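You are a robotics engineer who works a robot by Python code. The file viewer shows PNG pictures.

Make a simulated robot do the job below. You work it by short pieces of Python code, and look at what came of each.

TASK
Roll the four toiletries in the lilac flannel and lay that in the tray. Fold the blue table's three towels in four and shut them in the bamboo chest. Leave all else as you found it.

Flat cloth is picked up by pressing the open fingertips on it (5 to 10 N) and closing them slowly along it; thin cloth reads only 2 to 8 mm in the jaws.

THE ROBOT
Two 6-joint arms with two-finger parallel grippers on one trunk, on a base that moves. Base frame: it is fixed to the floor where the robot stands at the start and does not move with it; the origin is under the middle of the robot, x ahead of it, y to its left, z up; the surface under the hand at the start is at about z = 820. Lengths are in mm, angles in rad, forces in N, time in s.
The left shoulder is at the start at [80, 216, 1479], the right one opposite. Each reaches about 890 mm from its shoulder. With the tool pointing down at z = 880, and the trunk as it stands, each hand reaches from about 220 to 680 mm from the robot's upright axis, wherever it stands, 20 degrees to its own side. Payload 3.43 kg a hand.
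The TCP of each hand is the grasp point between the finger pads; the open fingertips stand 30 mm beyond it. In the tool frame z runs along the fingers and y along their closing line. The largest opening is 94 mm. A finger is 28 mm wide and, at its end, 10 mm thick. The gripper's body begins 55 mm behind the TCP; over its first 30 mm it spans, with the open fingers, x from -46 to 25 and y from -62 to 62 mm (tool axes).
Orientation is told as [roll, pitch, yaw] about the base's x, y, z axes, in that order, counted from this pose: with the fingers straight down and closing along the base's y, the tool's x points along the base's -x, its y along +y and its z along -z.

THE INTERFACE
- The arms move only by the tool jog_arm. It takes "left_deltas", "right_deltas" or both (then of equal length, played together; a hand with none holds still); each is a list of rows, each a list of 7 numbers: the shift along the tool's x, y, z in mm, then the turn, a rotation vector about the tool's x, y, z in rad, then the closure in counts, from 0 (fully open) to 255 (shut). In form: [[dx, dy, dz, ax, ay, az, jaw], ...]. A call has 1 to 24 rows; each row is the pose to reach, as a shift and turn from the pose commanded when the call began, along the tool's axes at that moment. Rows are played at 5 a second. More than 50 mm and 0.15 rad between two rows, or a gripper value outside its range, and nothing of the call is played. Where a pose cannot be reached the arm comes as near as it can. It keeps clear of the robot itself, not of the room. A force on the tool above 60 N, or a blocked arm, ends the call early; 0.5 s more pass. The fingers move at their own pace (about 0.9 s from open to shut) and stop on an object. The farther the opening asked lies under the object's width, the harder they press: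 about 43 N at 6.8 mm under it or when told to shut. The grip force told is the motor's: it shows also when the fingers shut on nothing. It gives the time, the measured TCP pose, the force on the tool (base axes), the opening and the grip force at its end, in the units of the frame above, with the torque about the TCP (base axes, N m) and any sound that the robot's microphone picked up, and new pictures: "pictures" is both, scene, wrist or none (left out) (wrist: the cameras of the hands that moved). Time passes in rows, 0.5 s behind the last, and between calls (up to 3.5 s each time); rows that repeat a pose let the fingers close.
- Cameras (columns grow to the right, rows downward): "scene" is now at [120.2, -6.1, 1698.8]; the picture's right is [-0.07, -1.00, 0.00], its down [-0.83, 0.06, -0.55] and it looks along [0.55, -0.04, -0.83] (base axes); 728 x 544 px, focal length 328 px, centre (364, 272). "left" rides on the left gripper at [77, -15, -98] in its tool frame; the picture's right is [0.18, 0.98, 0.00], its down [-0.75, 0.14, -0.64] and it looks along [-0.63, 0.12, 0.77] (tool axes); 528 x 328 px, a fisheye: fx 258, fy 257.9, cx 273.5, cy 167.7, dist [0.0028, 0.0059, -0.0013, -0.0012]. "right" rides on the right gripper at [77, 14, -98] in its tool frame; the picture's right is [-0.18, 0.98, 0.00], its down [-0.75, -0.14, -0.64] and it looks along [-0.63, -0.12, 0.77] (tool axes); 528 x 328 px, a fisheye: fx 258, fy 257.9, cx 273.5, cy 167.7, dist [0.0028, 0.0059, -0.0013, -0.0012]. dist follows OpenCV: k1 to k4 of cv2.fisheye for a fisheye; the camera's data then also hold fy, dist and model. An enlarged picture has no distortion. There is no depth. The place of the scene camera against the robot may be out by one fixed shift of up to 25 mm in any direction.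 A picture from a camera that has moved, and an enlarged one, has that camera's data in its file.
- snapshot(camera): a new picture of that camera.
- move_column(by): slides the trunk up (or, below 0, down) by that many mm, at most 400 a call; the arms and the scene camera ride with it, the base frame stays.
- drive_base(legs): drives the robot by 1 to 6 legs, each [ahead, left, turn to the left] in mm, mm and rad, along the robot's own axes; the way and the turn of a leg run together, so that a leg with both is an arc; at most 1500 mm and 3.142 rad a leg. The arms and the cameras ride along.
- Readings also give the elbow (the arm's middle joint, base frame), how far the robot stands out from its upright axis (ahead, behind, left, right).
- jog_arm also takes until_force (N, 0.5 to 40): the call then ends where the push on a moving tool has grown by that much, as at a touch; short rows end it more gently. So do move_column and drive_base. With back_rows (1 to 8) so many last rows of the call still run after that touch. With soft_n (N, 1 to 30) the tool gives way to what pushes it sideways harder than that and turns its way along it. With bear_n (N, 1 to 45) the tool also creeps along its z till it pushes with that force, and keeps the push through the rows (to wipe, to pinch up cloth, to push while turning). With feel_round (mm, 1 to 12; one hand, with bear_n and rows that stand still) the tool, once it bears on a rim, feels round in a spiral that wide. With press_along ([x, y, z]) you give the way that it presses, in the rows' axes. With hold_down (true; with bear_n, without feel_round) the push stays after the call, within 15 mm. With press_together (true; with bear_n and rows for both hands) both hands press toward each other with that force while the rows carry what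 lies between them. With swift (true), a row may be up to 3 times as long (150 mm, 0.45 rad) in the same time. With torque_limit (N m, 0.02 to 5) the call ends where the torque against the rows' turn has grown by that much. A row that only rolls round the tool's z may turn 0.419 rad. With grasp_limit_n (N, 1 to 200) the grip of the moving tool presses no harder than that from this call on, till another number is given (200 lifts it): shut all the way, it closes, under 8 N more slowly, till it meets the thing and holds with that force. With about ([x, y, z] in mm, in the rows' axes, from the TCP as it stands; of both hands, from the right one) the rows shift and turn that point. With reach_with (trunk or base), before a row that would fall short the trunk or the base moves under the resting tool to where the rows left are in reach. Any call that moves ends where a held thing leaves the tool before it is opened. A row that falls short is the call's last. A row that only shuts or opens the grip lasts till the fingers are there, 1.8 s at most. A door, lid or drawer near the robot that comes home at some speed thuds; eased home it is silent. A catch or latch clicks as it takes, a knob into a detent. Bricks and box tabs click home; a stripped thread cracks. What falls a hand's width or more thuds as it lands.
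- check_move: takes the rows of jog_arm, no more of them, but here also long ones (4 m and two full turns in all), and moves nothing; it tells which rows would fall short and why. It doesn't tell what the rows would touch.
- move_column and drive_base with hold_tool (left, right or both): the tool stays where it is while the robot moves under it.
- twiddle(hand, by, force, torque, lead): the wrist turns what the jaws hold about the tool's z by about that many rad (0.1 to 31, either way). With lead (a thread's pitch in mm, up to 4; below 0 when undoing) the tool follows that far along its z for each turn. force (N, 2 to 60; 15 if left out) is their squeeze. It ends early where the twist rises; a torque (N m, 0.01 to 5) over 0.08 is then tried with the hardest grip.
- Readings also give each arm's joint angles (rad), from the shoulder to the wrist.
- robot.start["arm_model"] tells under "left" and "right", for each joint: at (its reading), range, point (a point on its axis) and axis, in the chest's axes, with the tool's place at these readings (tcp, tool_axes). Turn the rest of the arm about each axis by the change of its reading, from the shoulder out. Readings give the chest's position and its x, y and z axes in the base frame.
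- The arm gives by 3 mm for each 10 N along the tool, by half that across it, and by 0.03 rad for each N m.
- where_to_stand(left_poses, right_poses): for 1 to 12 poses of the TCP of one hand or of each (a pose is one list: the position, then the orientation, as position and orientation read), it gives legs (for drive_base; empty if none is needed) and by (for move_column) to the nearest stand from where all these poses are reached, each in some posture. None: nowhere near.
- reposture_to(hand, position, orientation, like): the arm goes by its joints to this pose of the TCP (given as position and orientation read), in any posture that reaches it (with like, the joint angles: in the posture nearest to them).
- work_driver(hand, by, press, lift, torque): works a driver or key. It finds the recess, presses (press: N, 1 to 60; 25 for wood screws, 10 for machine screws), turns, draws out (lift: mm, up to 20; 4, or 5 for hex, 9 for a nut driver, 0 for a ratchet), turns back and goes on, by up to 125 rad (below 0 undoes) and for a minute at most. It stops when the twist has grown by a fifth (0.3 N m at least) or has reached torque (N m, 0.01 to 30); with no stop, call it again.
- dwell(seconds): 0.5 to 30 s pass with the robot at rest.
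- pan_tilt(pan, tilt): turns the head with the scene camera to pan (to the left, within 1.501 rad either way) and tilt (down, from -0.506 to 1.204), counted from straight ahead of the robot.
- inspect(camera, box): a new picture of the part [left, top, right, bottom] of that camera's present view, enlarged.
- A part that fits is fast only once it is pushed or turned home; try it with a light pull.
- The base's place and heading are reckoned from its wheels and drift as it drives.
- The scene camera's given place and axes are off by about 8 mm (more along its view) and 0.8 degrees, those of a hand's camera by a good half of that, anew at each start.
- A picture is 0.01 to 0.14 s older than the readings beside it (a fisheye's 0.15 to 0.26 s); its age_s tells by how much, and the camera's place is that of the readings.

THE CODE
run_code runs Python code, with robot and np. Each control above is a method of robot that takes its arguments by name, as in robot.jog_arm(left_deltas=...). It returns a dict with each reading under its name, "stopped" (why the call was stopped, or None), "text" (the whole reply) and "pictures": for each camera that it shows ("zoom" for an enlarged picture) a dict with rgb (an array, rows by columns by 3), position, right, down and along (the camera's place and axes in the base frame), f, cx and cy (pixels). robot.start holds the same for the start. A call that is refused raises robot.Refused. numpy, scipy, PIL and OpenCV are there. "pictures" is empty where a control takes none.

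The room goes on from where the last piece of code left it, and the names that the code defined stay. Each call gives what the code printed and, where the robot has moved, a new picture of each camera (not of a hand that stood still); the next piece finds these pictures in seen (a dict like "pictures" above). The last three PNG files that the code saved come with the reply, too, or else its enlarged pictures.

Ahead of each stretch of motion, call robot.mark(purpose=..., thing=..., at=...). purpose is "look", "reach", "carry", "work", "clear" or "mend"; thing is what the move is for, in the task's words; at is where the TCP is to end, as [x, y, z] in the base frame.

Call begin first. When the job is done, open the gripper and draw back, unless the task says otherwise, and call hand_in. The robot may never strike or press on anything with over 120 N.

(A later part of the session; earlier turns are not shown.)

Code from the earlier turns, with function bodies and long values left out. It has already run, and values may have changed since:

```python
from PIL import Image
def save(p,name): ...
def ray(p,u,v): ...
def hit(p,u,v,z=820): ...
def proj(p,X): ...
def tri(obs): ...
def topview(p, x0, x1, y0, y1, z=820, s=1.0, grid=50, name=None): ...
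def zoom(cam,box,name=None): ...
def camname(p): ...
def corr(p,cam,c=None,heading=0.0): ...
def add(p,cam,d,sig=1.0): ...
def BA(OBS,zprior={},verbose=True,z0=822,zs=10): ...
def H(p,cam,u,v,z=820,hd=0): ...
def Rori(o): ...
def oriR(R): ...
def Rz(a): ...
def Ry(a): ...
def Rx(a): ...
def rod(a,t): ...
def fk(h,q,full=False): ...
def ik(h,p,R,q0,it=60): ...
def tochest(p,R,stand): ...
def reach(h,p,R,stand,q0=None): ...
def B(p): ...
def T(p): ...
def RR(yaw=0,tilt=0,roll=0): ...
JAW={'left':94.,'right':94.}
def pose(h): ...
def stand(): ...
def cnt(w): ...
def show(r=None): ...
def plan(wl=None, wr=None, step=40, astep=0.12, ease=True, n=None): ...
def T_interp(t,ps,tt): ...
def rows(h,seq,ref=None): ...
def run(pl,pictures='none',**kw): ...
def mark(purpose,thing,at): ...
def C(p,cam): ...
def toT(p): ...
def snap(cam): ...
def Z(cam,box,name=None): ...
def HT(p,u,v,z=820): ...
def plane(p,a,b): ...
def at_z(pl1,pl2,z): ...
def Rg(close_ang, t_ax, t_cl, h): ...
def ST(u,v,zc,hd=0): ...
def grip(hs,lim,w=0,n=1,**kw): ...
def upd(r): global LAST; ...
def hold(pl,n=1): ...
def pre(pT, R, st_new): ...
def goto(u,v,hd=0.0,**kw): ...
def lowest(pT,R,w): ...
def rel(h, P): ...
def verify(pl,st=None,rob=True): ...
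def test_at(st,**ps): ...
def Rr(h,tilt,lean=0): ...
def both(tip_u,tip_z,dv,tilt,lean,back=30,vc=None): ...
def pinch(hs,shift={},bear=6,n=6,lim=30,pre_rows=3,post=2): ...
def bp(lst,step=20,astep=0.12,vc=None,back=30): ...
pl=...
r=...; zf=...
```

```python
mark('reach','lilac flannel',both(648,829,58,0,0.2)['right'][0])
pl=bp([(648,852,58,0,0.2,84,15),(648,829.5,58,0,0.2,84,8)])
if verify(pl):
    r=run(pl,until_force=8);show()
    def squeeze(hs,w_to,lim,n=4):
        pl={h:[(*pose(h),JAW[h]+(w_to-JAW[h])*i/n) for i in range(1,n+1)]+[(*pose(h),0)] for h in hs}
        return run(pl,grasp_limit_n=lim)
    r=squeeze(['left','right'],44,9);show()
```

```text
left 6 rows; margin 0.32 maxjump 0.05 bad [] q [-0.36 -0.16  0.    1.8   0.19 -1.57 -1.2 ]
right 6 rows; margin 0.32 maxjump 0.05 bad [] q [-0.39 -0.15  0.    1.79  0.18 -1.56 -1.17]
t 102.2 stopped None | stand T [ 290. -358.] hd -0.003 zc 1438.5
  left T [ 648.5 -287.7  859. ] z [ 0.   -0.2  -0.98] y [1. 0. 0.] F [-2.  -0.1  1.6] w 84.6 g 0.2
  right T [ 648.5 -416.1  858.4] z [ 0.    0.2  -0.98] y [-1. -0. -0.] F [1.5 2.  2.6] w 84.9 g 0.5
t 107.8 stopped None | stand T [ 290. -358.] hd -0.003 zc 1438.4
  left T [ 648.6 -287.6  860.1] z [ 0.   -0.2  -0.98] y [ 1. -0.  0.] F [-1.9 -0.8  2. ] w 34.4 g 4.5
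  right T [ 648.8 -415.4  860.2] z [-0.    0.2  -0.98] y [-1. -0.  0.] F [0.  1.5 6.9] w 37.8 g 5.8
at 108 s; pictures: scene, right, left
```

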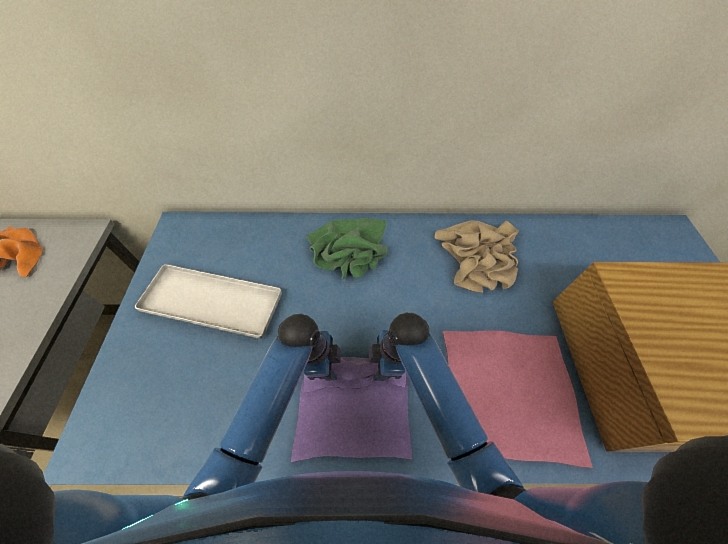

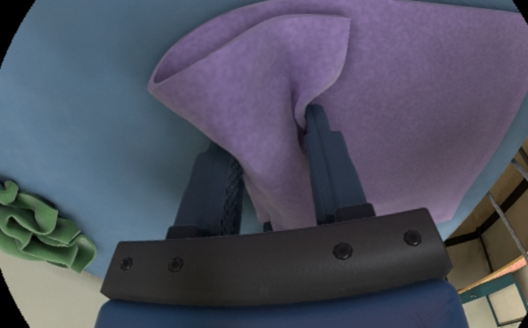

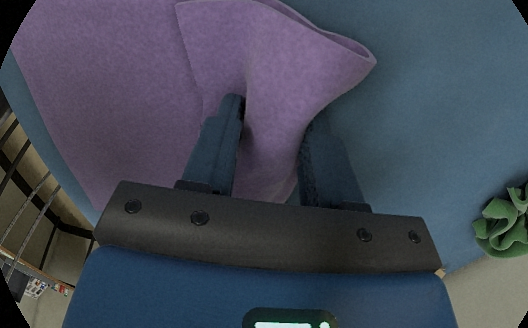

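```python
zf=Z('scene',[280,330,430,470],'z2.png')
def stroke(u0,z0,t0,t1=-1.25,z1=862,du=-3,dv=58,lean=0.2,n=5,vc=None):
    L=[]
    for i in range(1,n+1):
        t=t0+(t1-t0)*i/n
        f=(np.sin(t0)-np.sin(t))/(np.sin(t0)-np.sin(t1))
        L.append((u0+du*i/n,z0+(z1-z0)*min(1,f*1.1),dv,t,lean,None))
    return hold(bp(L,astep=0.11,vc=vc),1)
pl=stroke(648,830.5,0)
if verify(pl):
    mark('work','lilac flannel',both(645,862,58,-1.25,0.2)['right'][0])
    r=run(pl);show()
    zf=Z('scene',[280,330,430,470],'z1.png')
```

```text
left 14 rows; margin 0.49 maxjump 0.26 bad [] q [-1.08 -0.52  0.    1.64 -1.55 -0.82  0.39]
right 14 rows; margin 0.49 maxjump 0.25 bad [] q [-1.11 -0.5   0.    1.63 -1.54 -0.84  0.38]
check: right hand would fall short: row 13, 14 (row 13: the arm would meet the robot's body; short by 2.0 mm and 0.052 rad; no clear posture reaches the last pose from here; it does with the base 71.0 mm ahead and 71.0 to the left; it does with the tool turned by [-0.07, 0.244, 0.017] rad about the base axes; with reach_with the robot looks for a place from which the rows are in reach)
at 108 s; pictures: scene, left, z2.png
```

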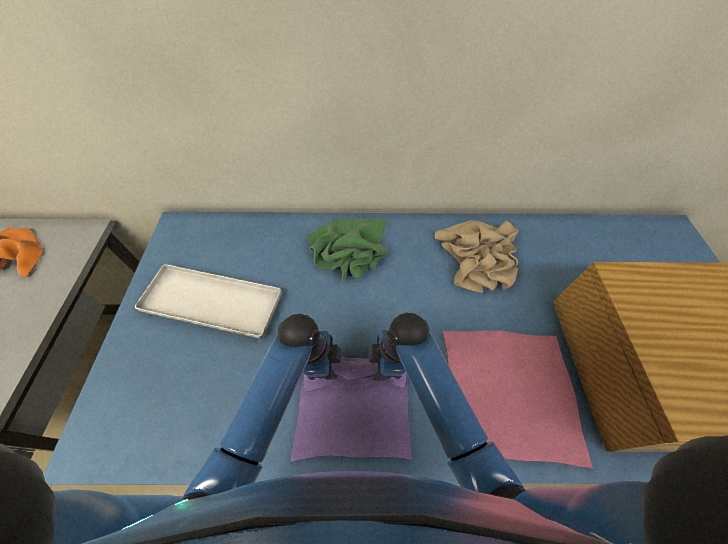

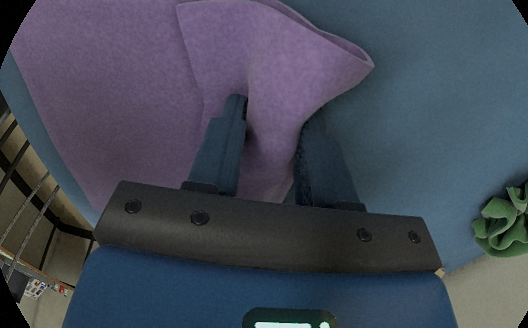

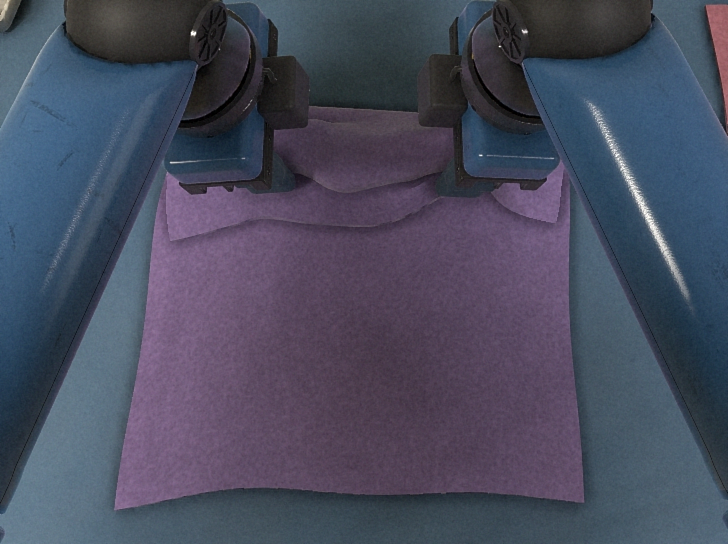

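```python
pl=stroke(648,830.5,0,du=32,z1=860)
if verify(pl):
    mark('work','lilac flannel',both(680,860,58,-1.25,0.2)['right'][0])
    r=run(pl);show()
    zf=Z('scene',[280,310,430,450],'z1.png')
```

```text
left 14 rows; margin 0.49 maxjump 0.3 bad [] q [-0.86 -0.47  0.    1.61 -1.63 -0.62  0.37]
right 14 rows; margin 0.49 maxjump 0.28 bad [] q [-0.9  -0.46  0.    1.6  -1.61 -0.64  0.36]
t 111.3 stopped None | stand T [ 290. -358.] hd -0.003 zc 1438.4
  left T [ 651.8 -288.   867.9] z [ 0.93 -0.19 -0.31] y [ 0.32 -0.    0.95] F [-1.   3.7  0.1] w 28.8 g 7.4
  right T [ 651.3 -416.3  866.5] z [ 0.93  0.2  -0.31] y [-0.32 -0.   -0.95] F [-3.7  0.8 -2.4] w 32.5 g 10.0
at 111 s; pictures: scene, right, left, z1.png
```

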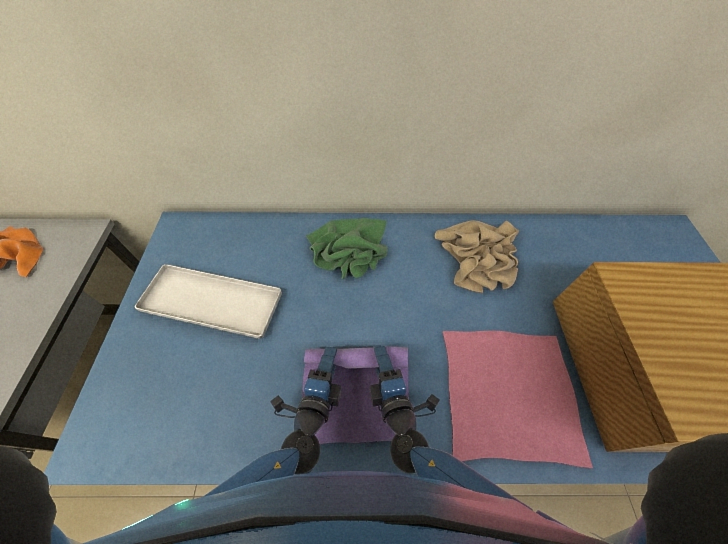

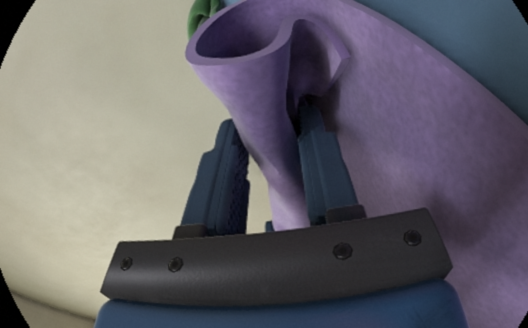

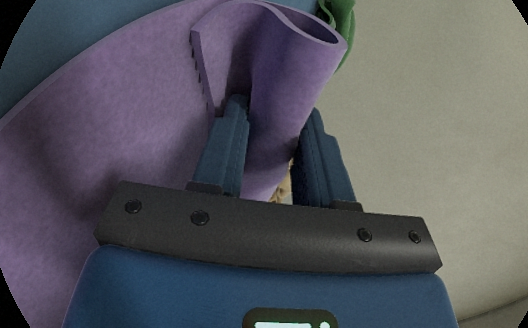

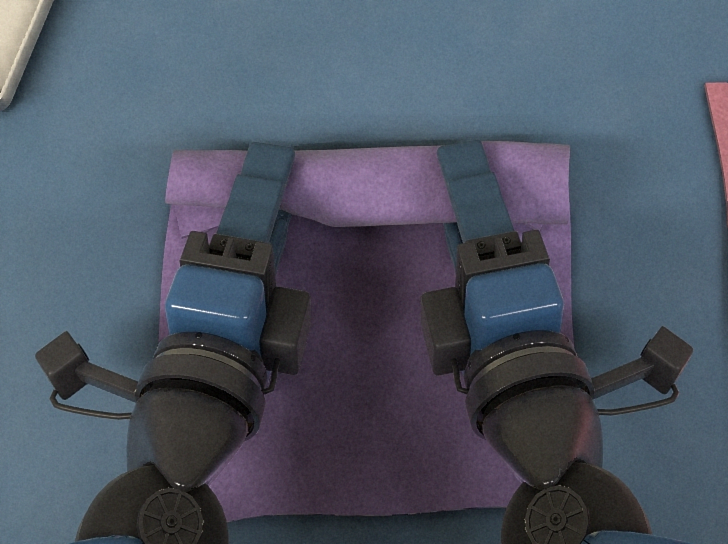

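```python
def cpose(h,cu,cz,t,past,dv=58,lean=0.2,vc=None):
    # fingertips 'past' mm beyond the roll's axis (cu,cz), at tilt t
    u=cu-past*np.sin(t);z=cz-past*np.cos(t)
    return both(u,z,dv,t,lean,vc=vc)[h]
for zc in (1438,1470,1505):
  st=ST(290,-358,zc)
  for cu in (663,690,720):
    ok=[]
    for t,past in ((0.35,-14),(0.5,-14),(0.6,-14),(0.7,-14),(0.5,14),(0.6,14),(0.7,14),(-1.25,16),(-1.25,-14),(-1.4,16),(-1.4,-14)):
        a={h:cpose(h,cu,862,t,past) for h in ('left','right')}
        ok.append((t,past,int('every row' in test_at(st,**a))))
    print(zc,cu,ok)
```

```text
1438 663 [(0.35, -14, 1), (0.5, -14, 0), (0.6, -14, 0), (0.7, -14, 0), (0.5, 14, 1), (0.6, 14, 0), (0.7, 14, 0), (-1.25, 16, 1), (-1.25, -14, 1), (-1.4, 16, 1), (-1.4, -14, 0)]
1438 690 [(0.35, -14, 1), (0.5, -14, 0), (0.6, -14, 0), (0.7, -14, 0), (0.5, 14, 1), (0.6, 14, 1), (0.7, 14, 0), (-1.25, 16, 1), (-1.25, -14, 1), (-1.4, 16, 1), (-1.4, -14, 1)]
1438 720 [(0.35, -14, 1), (0.5, -14, 1), (0.6, -14, 1), (0.7, -14, 1), (0.5, 14, 1), (0.6, 14, 1), (0.7, 14, 1), (-1.25, 16, 1), (-1.25, -14, 1), (-1.4, 16, 1), (-1.4, -14, 1)]
1470 663 [(0.35, -14, 1), (0.5, -14, 1), (0.6, -14, 1), (0.7, -14, 1), (0.5, 14, 1), (0.6, 14, 1), (0.7, 14, 1), (-1.25, 16, 1), (-1.25, -14, 1), (-1.4, 16, 1), (-1.4, -14, 0)]
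1470 690 [(0.35, -14, 1), (0.5, -14, 1), (0.6, -14, 1), (0.7, -14, 1), (0.5, 14, 1), (0.6, 14, 1), (0.7, 14, 1), (-1.25, 16, 1), (-1.25, -14, 1), (-1.4, 16, 1), (-1.4, -14, 1)]
1470 720 [(0.35, -14, 1), (0.5, -14, 1), (0.6, -14, 1), (0.7, -14, 1), (0.5, 14, 1), (0.6, 14, 1), (0.7, 14, 1), (-1.25, 16, 1), (-1.25, -14, 1), (-1.4, 16, 1), (-1.4, -14, 1)]
1505 663 [(0.35, -14, 1), (0.5, -14, 1), (0.6, -14, 1), (0.7, -14, 1), (0.5, 14, 1), (0.6, 14, 1), (0.7, 14, 1), (-1.25, 16, 1), (-1.25, -14, 1), (-1.4, 16, 1), (-1.4, -14, 0)]
1505 690 [(0.35, -14, 1), (0.5, -14, 1), (0.6, -14, 1), (0.7, -14, 1), (0.5, 14, 1), (0.6, 14, 1), (0.7, 14, 1), (-1.25, 16, 1), (-1.25, -14, 1), (-1.4, 16, 1), (-1.4, -14, 1)]
1505 720 [(0.35, -14, 1), (0.5, -14, 1), (0.6, -14, 1), (0.7, -14, 1), (0.5, 14, 1), (0.6, 14, 1), (0.7, 14, 1), (-1.25, 16, 1), (-1.25, -14, 1), (-1.4, 16, 1), (-1.4, -14, 1)]
at 111 s; pictures: scene
```

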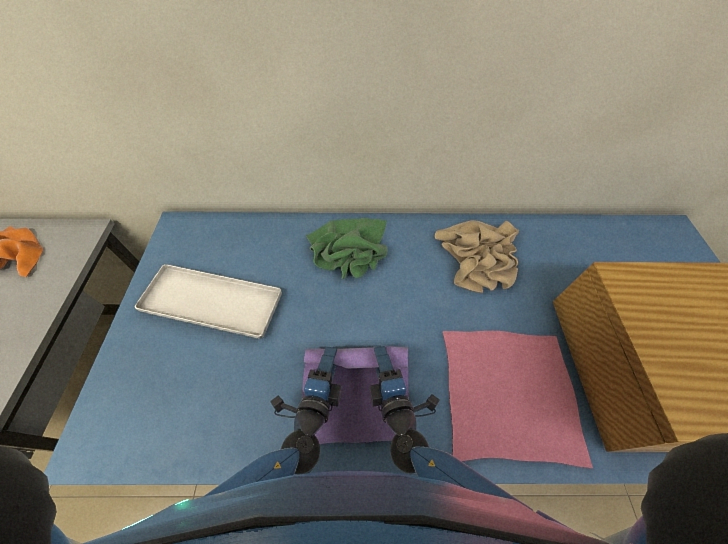

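```python
mark('work','lilac flannel',cpose('left',663,862,0.5,16)[0])
r=upd(robot.move_column(by=50,hold_tool='both'));show()
def regrip_path(h,cu,cz,t0=-1.25,t1=0.5,w0=46,w1=68,past=16,dv=58,final=True):
    L=[(None,None,w0),(None,None,w0),(*cpose(h,cu,cz+1,t0,-14,dv),w0,14),(*cpose(h,cu,cz+3,t0+0.5,-20,dv),w1-6,25),(*cpose(h,cu,cz+3,t1-0.45,-20,dv),w1,25),(*cpose(h,cu,cz,t1,-10,dv),w1,25)]
    if final: L.append((*cpose(h,cu,cz,t1,past,dv),w1,9))
    return plan(**{'wl' if h=='left' else 'wr':L},astep=0.135)
pl=regrip_path('left',663,862,final=False)
if verify(pl):
    r=run(hold(pl));show()
    zf=Z('scene',[280,320,430,450],'z1.png')
```

```text
t 112.8 stopped None | stand T [ 290. -358.] hd -0.003 zc 1488.1
  left T [ 652.6 -288.   867.8] z [ 0.93 -0.19 -0.31] y [ 0.32 -0.    0.95] F [ 1.3  3.8 -1.4] w 29.1 g 7.0
  right T [ 651.8 -416.3  866.4] z [ 0.93  0.2  -0.31] y [-0.32 -0.   -0.95] F [-3.7  0.5 -2.7] w 32.5 g 10.0
left 19 rows; margin 0.11 maxjump 0.39 bad [] q [-0.25  0.2   0.    1.27  0.33 -1.89 -1.22]
t 117.7 stopped None | stand T [ 290. -358.] hd -0.003 zc 1488.1
  left T [ 681.4 -288.4  897.1] z [-0.46 -0.21 -0.86] y [ 0.88  0.   -0.47] F [-1.4 -0.2 -0.9] w 67.3 g 0.0
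  right T [ 652.2 -416.1  866.7] z [ 0.93  0.19 -0.31] y [-0.31 -0.   -0.95] F [-3.2  1.2  0.1] w 18.6 g 7.7
at 118 s; pictures: scene, right, left, z1.png
```

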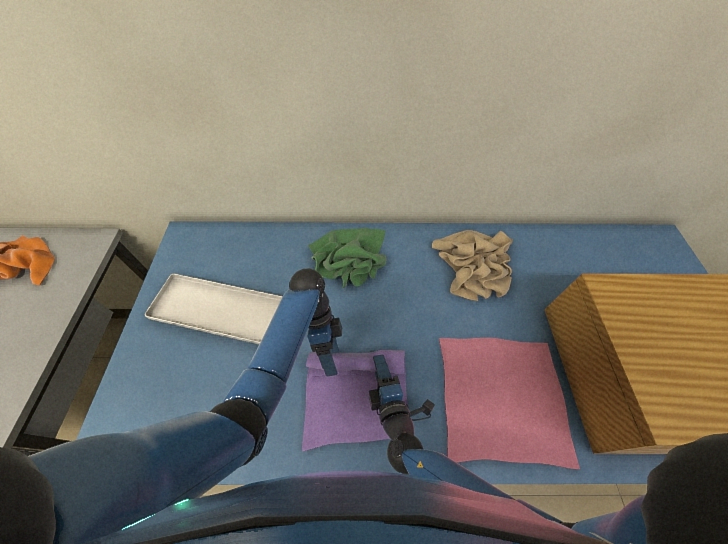

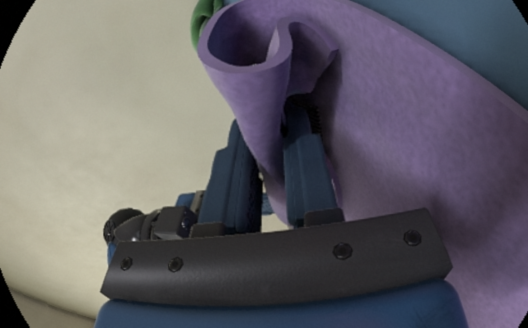

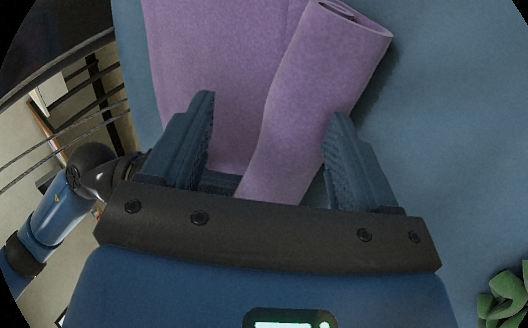

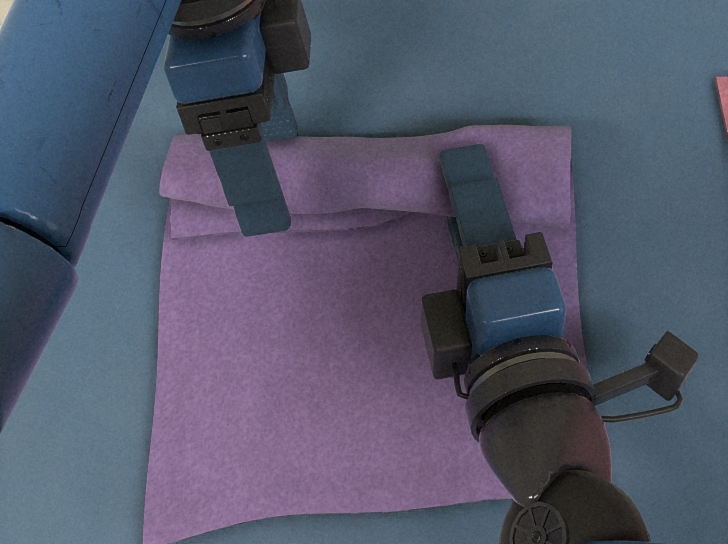

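```python
zr=Z('right',[190,0,370,180],'z1.png');zl=Z('left',[190,0,420,220],'z2.png')
```

```text
at 118 s; pictures: z1.png, z2.png
```

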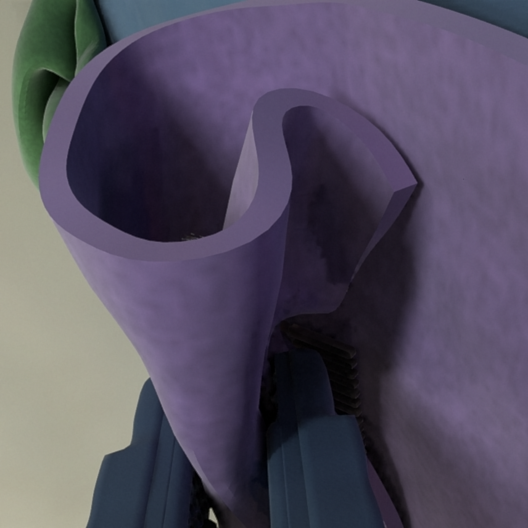

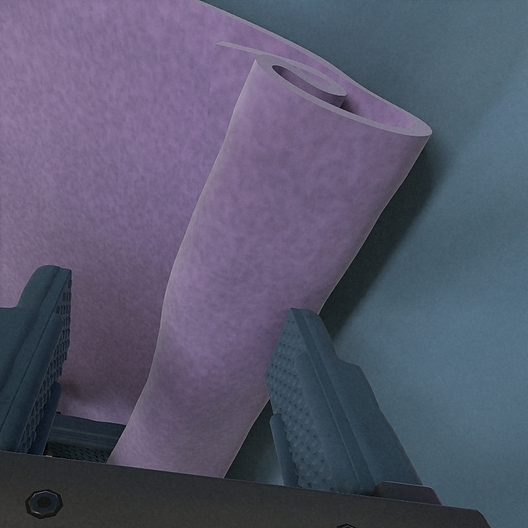

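```python
for z in (826,832,838): print(z,HT(zr,287,320,z),HT(zr,357,350,z),HT(zr,360,415,z))
zf2=Z('scene',[300,335,410,400],'z1.png')
zr2=Z('right',[280,80,370,240],'z2.png')
im=np.asarray(zr2['rgb']).astype(float);Image.fromarray(np.clip(255*(im/255)**0.55,0,255).astype(np.uint8)).save('z2.png')
topview(zf2,590,720,-500,-210,z=840,s=4,grid=20,name='z3.png')
```

```text
826 [ 735.7 -388.   826. ] [ 683.3 -411.2  826. ] [ 683.4 -388.8  826. ]
832 [ 716.8 -402.1  832. ] [ 670.4 -422.6  832. ] [ 670.5 -402.8  832. ]
838 [ 697.9 -416.2  838. ] [ 657.5 -434.   838. ] [ 657.6 -416.8  838. ]
at 118 s; pictures: z1.png, z2.png, z3.png
```

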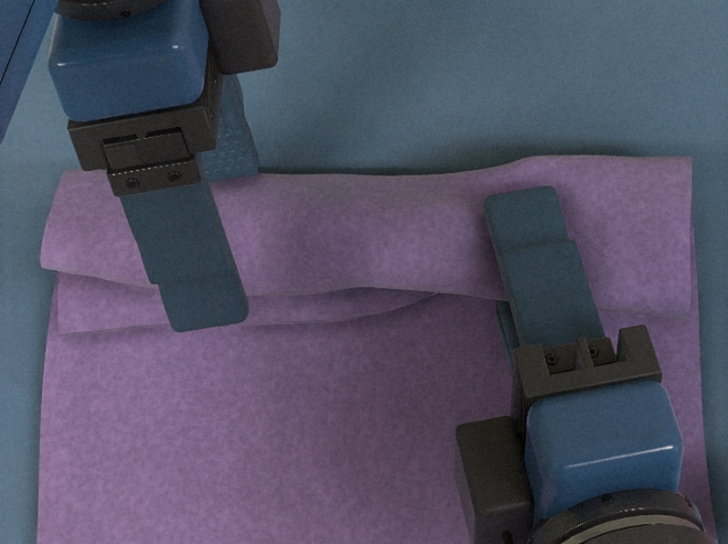

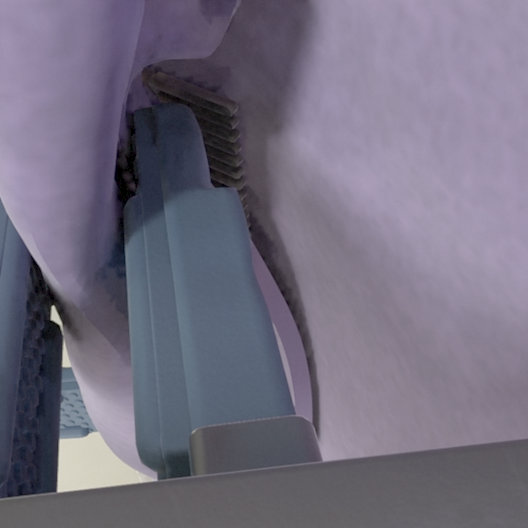

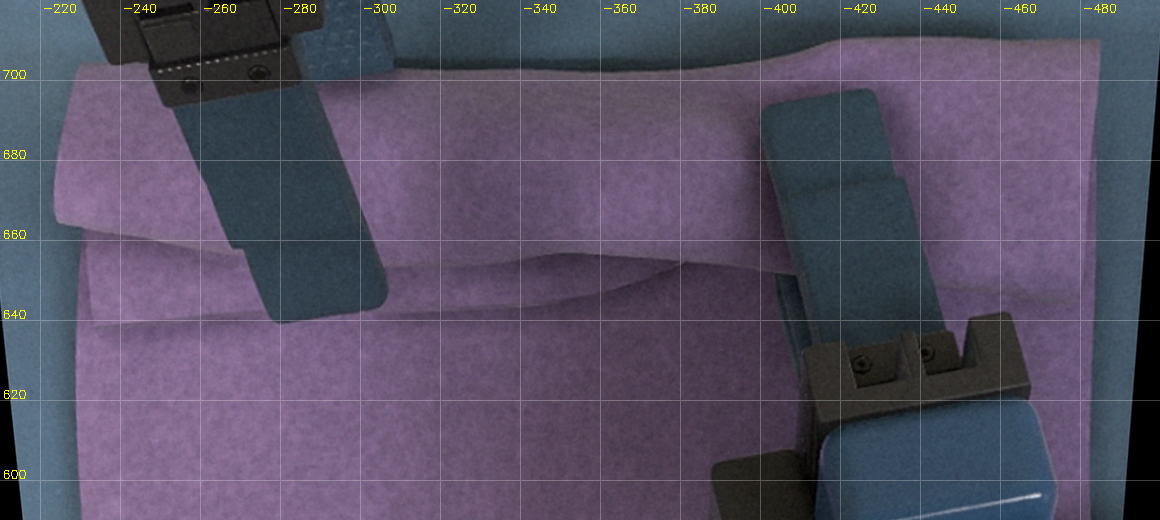

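```python
def fpose(h,fu,fz,t,w,dv=58,lean=0.2,vc=None,back=0):
    # far finger's inner tip at (fu,fz); back = withdrawn along the tool's axis
    return both(fu-w/2*np.cos(t)+back*np.sin(t),fz+w/2*np.sin(t)+back*np.cos(t),dv,t,lean,vc=vc)[h]
def K(h): return 'wl' if h=='left' else 'wr'
def close_low(h,fu0,fu1,fz,t,w0,w1,dv=58,lim=10,n=4):
    seq=[]
    for i in range(1,n+2):
        fj=min(1,i/n);fp=(i-1)/n
        p,R=fpose(h,fu0+(fu1-fu0)*fp,fz,t,w0+(w1-w0)*fp,dv);seq.append((B(p),R,w0+(w1-w0)*fj))
    seq.append((*seq[-1][:2],0))
    return run({h:seq},grasp_limit_n=lim)
pl=plan(wl=[(*fpose('left',707,827,0.35,68,back=14),68,14),(*fpose('left',707,827,0.35,68),68,7)])
if verify(pl):
    mark('work','lilac flannel',fpose('left',698,827,0.35,38)[0])
    r=run(pl);show()
    r=close_low('left',707,699,827,0.35,68,40);show()
    zf=Z('scene',[280,320,430,450],'z1.png')
```

```text
left 5 rows; margin 0.16 maxjump 0.08 bad [] q [-0.27  0.14  0.    1.29  0.29 -1.71 -1.26]
t 119.1 stopped None | stand T [ 290. -358.] hd -0.003 zc 1488.1
  left T [ 684.4 -287.2  865.9] z [-0.34 -0.19 -0.92] y [ 0.94 -0.   -0.35] F [-1.   1.1 -0.7] w 67.3 g 0.1
  right T [ 651.9 -416.1  866.8] z [ 0.93  0.19 -0.31] y [-0.31 -0.   -0.95] F [-2.7  1.5 -0.8] w 18.6 g 8.0
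t 122.4 stopped None | stand T [ 290. -358.] hd -0.003 zc 1488.1
  left T [ 690.7 -288.6  862.1] z [-0.34 -0.2  -0.92] y [ 0.94 -0.   -0.34] F [-0.8 -0.3  2.3] w 27.6 g 6.2
  right T [ 652.1 -415.9  866.9] z [ 0.93  0.19 -0.31] y [-0.31 -0.   -0.95] F [-2.7  2.  -0.7] w 18.6 g 7.7
at 122 s; pictures: scene, left, z1.png
```

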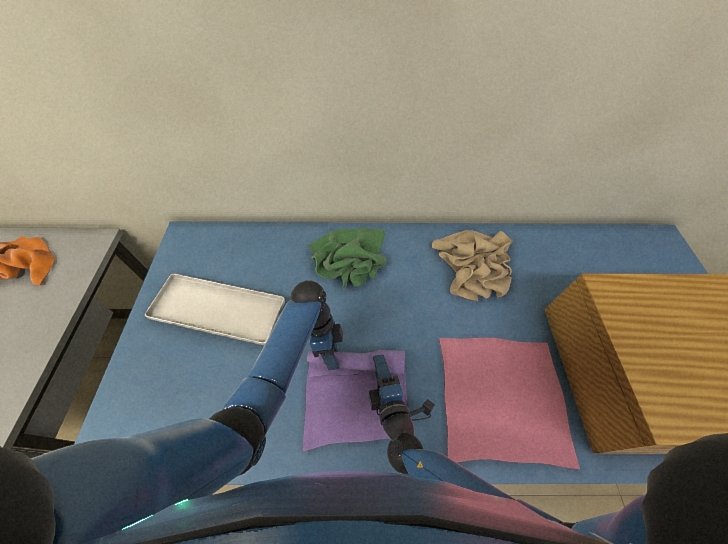

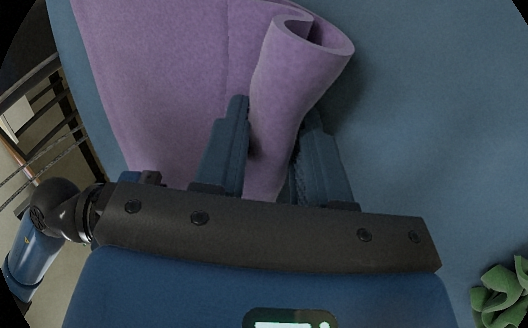

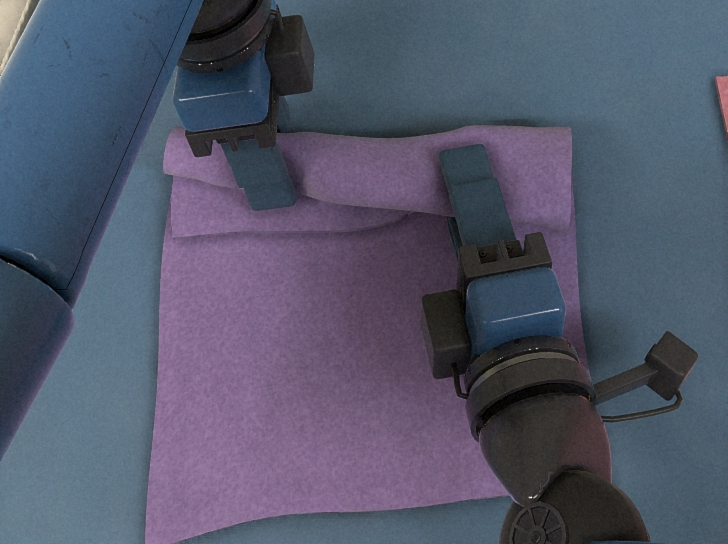

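```python
def swing(h,cu,cz,fu,t1=0.35,t0=-1.25,w0=40,w1=70,dv=58,back=34,fz=827):
    p=T(pose(h)[0]);zt=T(pose(h)[1][:,2])
    L=[(None,None,w0),(p-zt*36+[0,0,2],None,w0,13),(*cpose(h,cu,cz+6,t0+0.55,-26,dv),w1-8,25),(*fpose(h,fu,fz,t1,w1,dv,back=back),w1,25)]
    return plan(**{K(h):L},astep=0.135)
pl=hold(swing('right',675,855,708,w0=34))
if verify(pl):
    mark('work','lilac flannel',fpose('right',698,827,0.35,38)[0])
    r=run(pl);show()
    zf=Z('scene',[280,320,430,450],'z1.png');zr=Z('right',[140,0,380,220],'z2.png')
    topview(zf,590,730,-500,-210,z=838,s=4,grid=20,name='z3.png')
```

```text
right 19 rows; margin 0.2 maxjump 0.38 bad [] q [-0.29  0.17  0.    1.36  0.3  -1.8  -1.22]
t 127.3 stopped None | stand T [ 290. -358.] hd -0.003 zc 1488.1
  left T [ 690.  -288.6  861.7] z [-0.34 -0.2  -0.92] y [ 0.94 -0.   -0.34] F [-1.  -0.1 -0.2] w 26.0 g 9.3
  right T [ 696.6 -416.2  898.9] z [-0.34  0.2  -0.92] y [-0.94 -0.    0.35] F [ 0.5  1.8 -0.1] w 69.8 g 0.0
at 127 s; pictures: scene, right, z1.png, z2.png, z3.png
```

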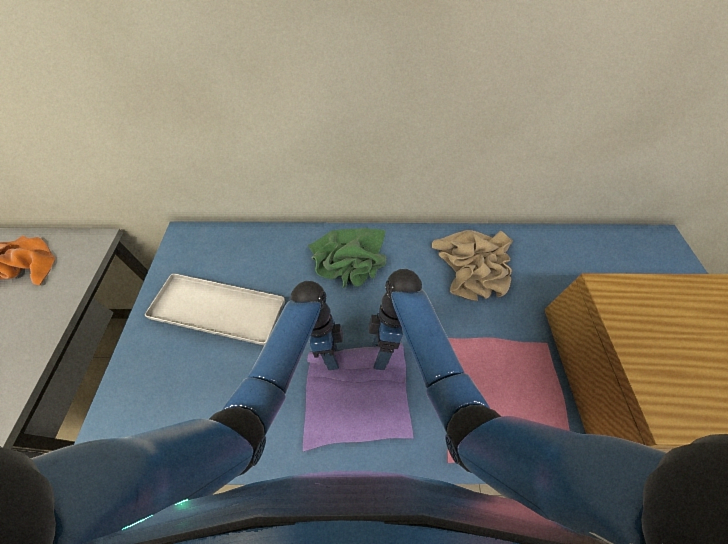

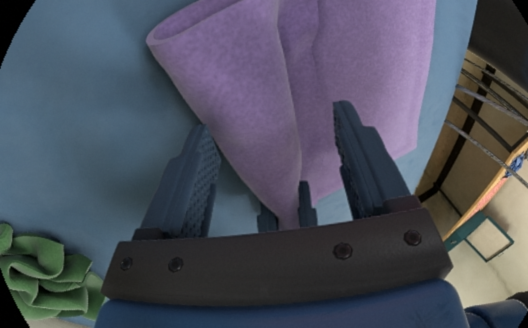

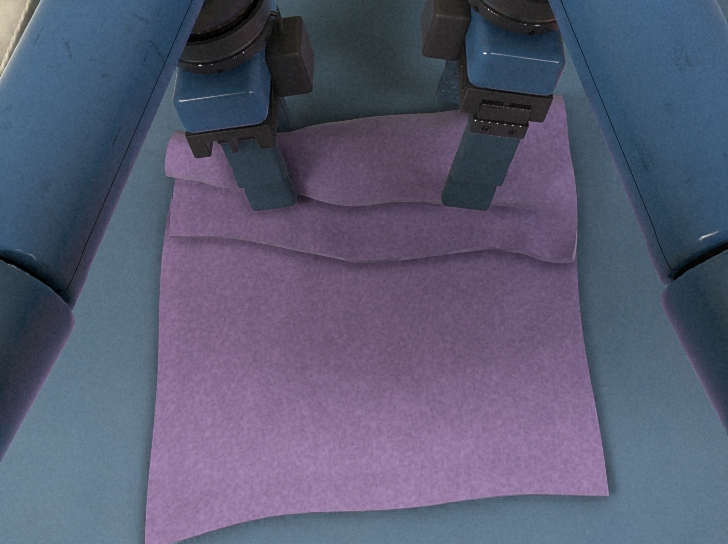

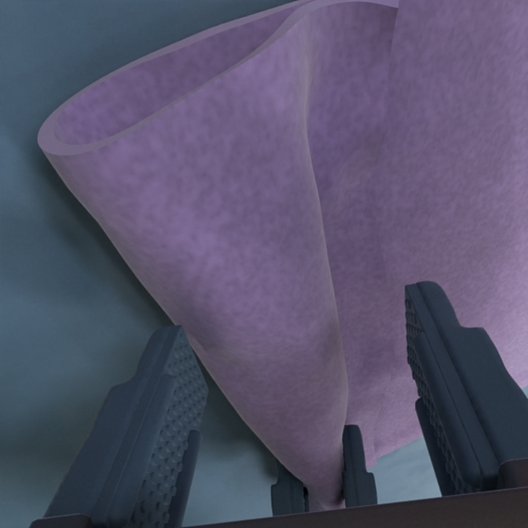

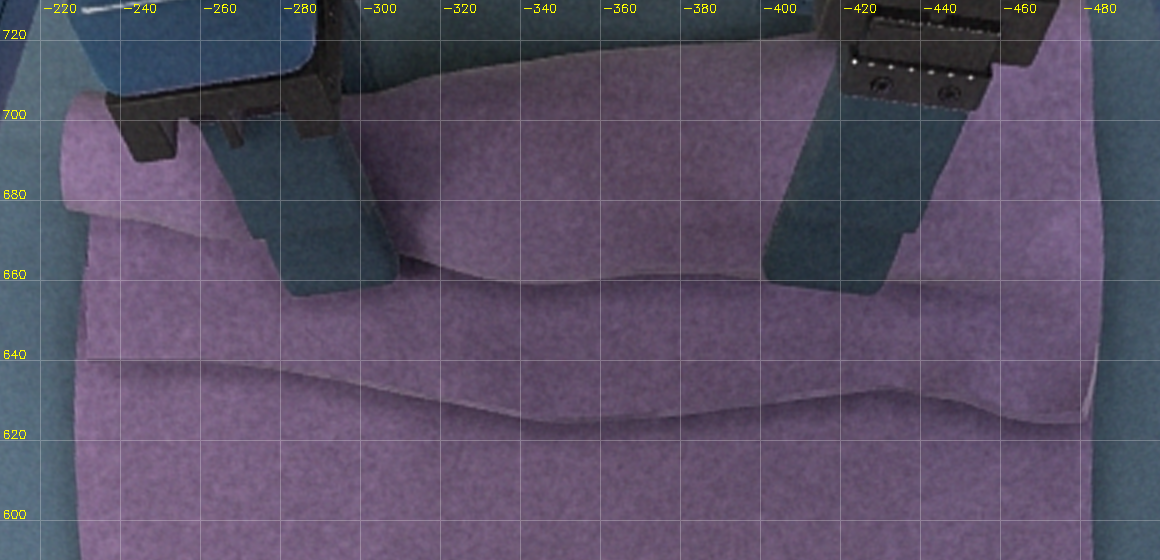

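```python
zf=Z('scene',[280,335,440,465])
topview(zf,460,740,-520,-200,z=823,s=2.6,grid=20,name='z1.png')
```

```text
at 127 s; pictures: z1.png
```

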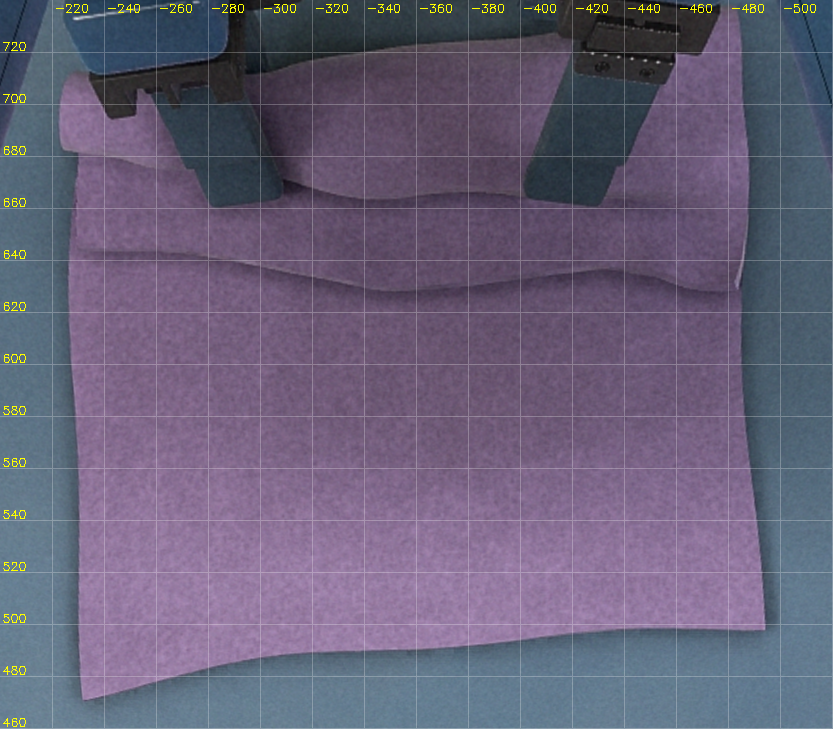

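```python
def tp(h,u,v,z,t=0,lean=0):
    R=Rr(h,t,lean);return (np.array([u,v,z],float)-30*T(R[:,2]),R)
pL=T(pose('left')[0]);zt=T(pose('left')[1][:,2])
wl=[(None,None,44),(pL-zt*42,None,46,14),(*tp('left',600,-280,885,0.1,0.08),32),(*tp('left',508,-278,850),28,30),(*tp('left',506,-278,826),28,9)]
wr=[(None,None,None),(*tp('right',660,-425,880,0.25,0.15),50),(*tp('right',590,-440,880,0.1,0.05),32),(*tp('right',522,-446,850),28,30),(*tp('right',521,-446,826),28,9)]
pl=hold(plan(wl=wl,wr=wr,step=32))
if verify(pl):
    mark('reach','lilac flannel',tp('right',521,-446,824)[0])
    r=run(pl);show()
    zf=Z('scene',[280,320,440,465],'z1.png')
    sl=snap('left');sr=snap('right')
    Image.fromarray(np.hstack([topview(p,460,740,-520,-200,z=823,s=2.2,grid=20) for p in (sl,sr)])).save('z2.png')
```

```text
left 17 rows; margin 0.19 maxjump 0.18 bad [] q [-0.79 -0.42  0.    1.85  0.   -1.43 -0.78]
right 17 rows; margin 0.2 maxjump 0.09 bad [] q [-0.69 -0.41  0.    1.85  0.   -1.43 -0.88]
t 131.9 stopped None | stand T [ 290. -358.] hd -0.003 zc 1488.1
  left T [ 506.8 -277.7  855.5] z [-0. -0. -1.] y [ 1.  0. -0.] F [-0.6  0.7  2.6] w 25.1 g 0.0
  right T [ 521.4 -447.   856.4] z [ 0. -0. -1.] y [-1.   -0.01  0.  ] F [1.3 0.6 2.8] w 27.6 g 0.1
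at 132 s; pictures: scene, right, left, z1.png, z2.png
```

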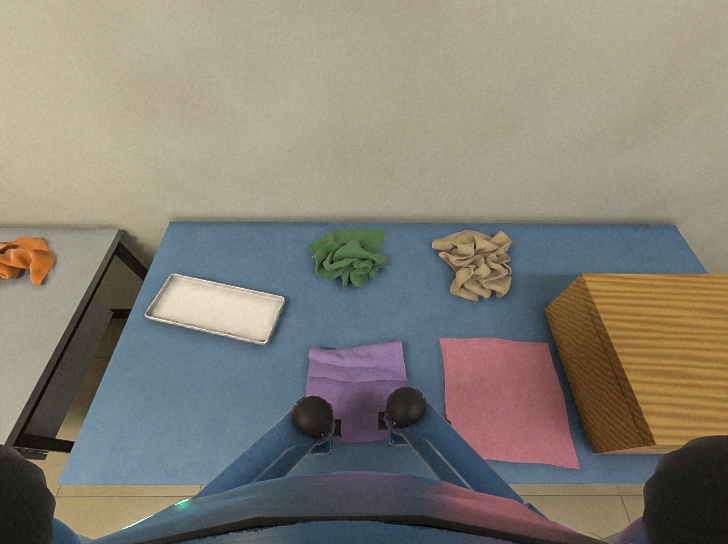

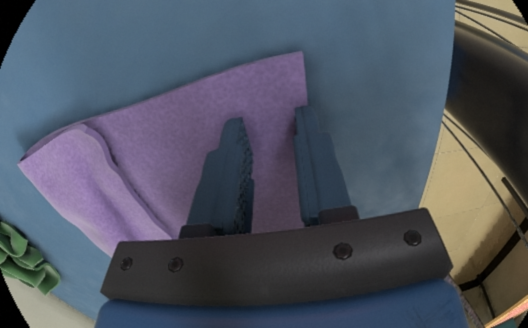

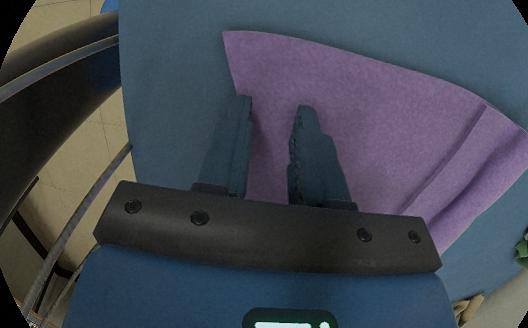

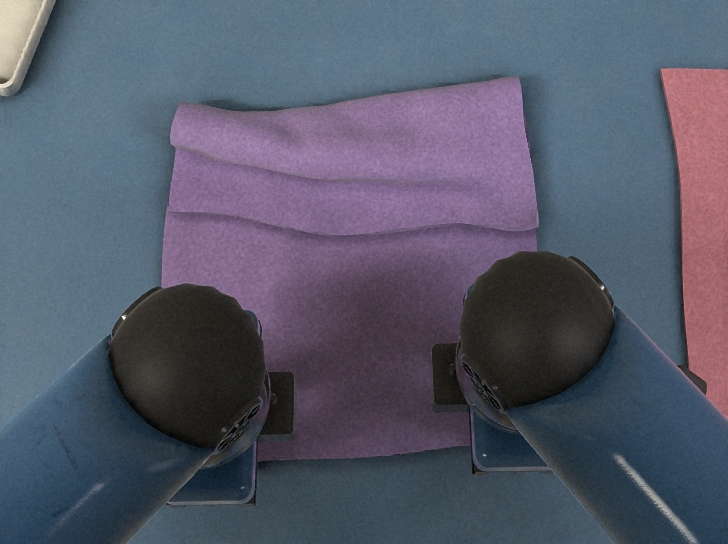

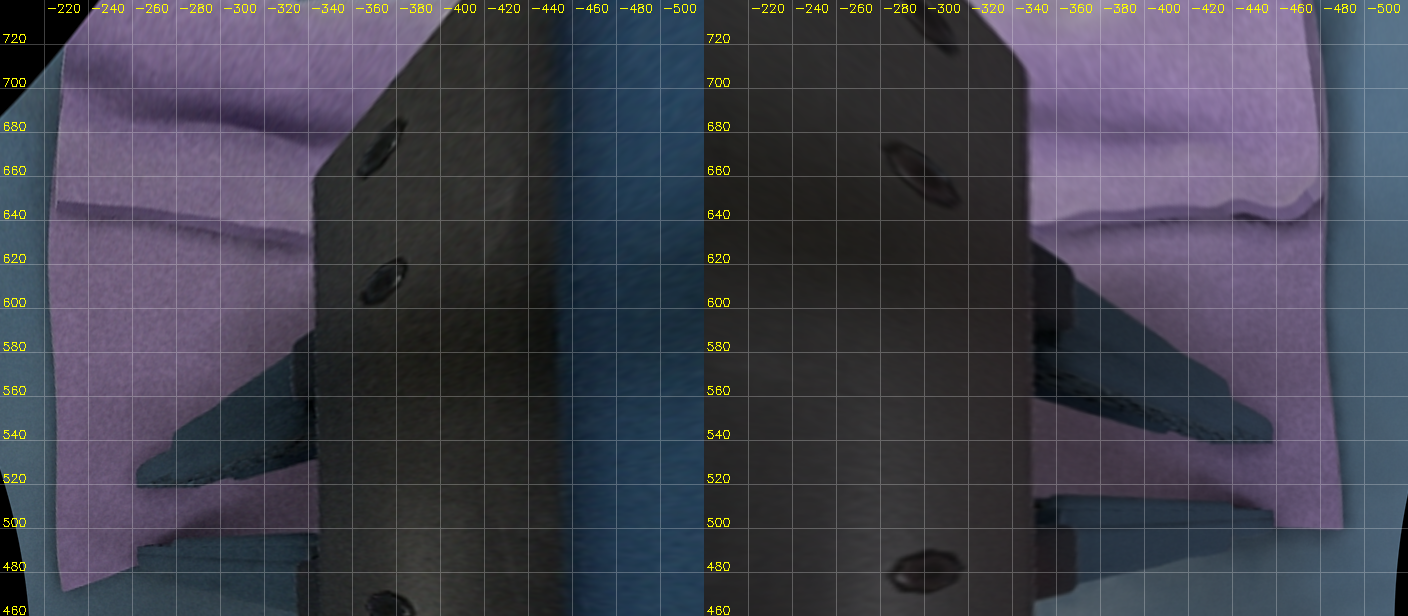

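```python
mark('work','lilac flannel',tp('right',533,-446,824)[0])
r=pinch(['left','right'],{'left':[11,0,0],'right':[12,0,0]});show()
topview(zf,600,760,-520,-200,z=835,s=3,grid=20,name='z1.png')
```

```text
t 134.6 stopped None | stand T [ 290. -358.] hd -0.003 zc 1488.1
  left T [ 517.2 -278.5  854. ] z [ 0. -0. -1.] y [1. 0. 0.] F [-2.9 -0.   6.2] w 3.7 g 27.2
  right T [ 532.4 -447.   853.5] z [-0. -0. -1.] y [-1.   -0.01  0.  ] F [-2.3  3.2  7.8] w 3.7 g 42.9
at 135 s; pictures: scene, right, left, z1.png
```

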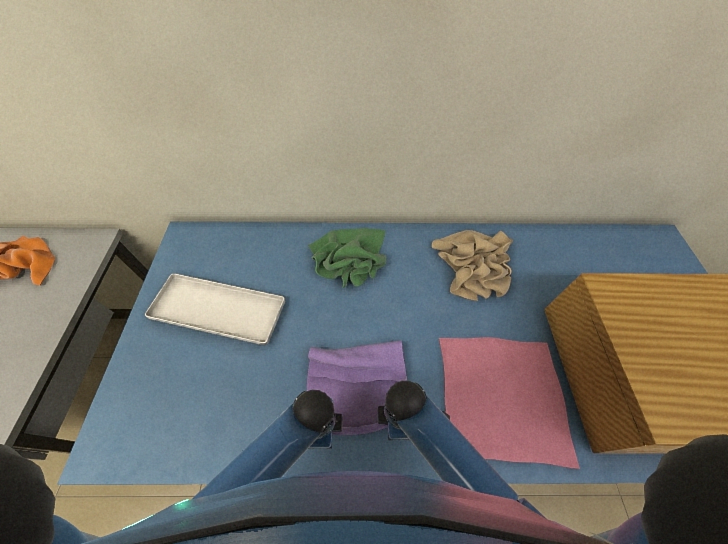

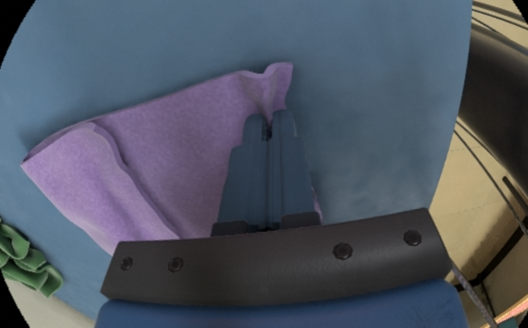

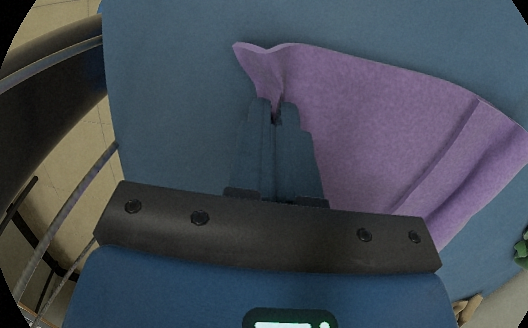

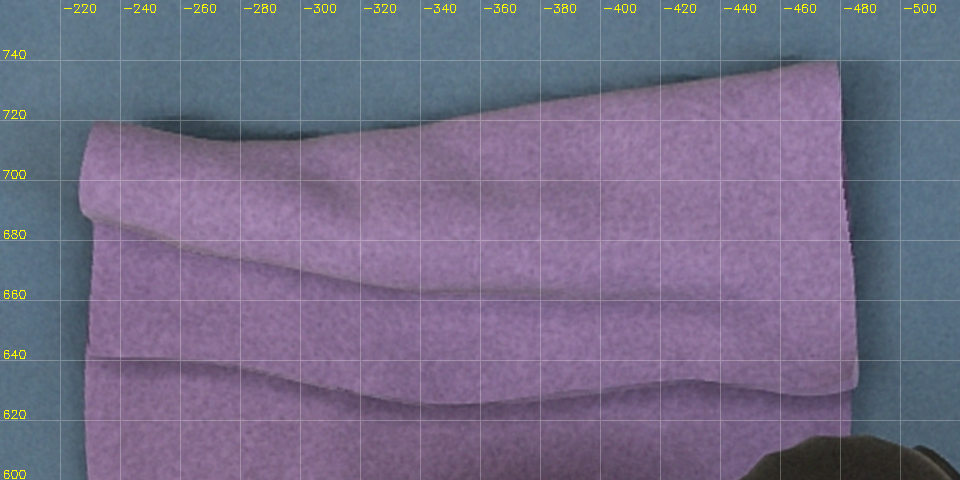

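```python
LL=[(532,875,-0.05),(585,932,-0.08),(672,955,0),(745,918,0.12),(778,865,0.22),(782,833,0.28)]
RL_=[(544,866,-0.05),(592,914,-0.08),(665,932,0),(730,900,0.12),(758,858,0.22),(763,833,0.28)]
wl=[(*tp('left',u,-278+i*1.0,z,t),None) for i,(u,z,t) in enumerate(LL)]
wr=[(*tp('right',u,-447+i*1.0,z,t),None) for i,(u,z,t) in enumerate(RL_)]
pl=hold(plan(wl=wl,wr=wr,step=22))
if verify(pl):
    mark('work','lilac flannel',wr[-1][0])
    r=run(pl);show()
    zf=Z('scene',[280,290,440,410],'z1.png')
```

```text
left 21 rows; margin 0.1 maxjump 0.18 bad [] q [-0.27  0.49  0.    0.79  0.07 -1.55 -1.31]
right 21 rows; margin 0.17 maxjump 0.15 bad [] q [-0.28  0.41  0.    0.92  0.08 -1.6  -1.3 ]
t 139.2 stopped None | stand T [ 290. -358.] hd -0.003 zc 1488.1
  left T [ 790.4 -273.3  860.1] z [-0.28  0.   -0.96] y [ 0.96  0.   -0.28] F [-0.3 -0.4  0.6] w 3.7 g 27.0
  right T [ 772.  -442.2  861.6] z [-0.27 -0.01 -0.96] y [-0.96  0.    0.27] F [2.1 2.9 2.6] w 3.7 g 27.1
at 139 s; pictures: scene, right, left, z1.png
```

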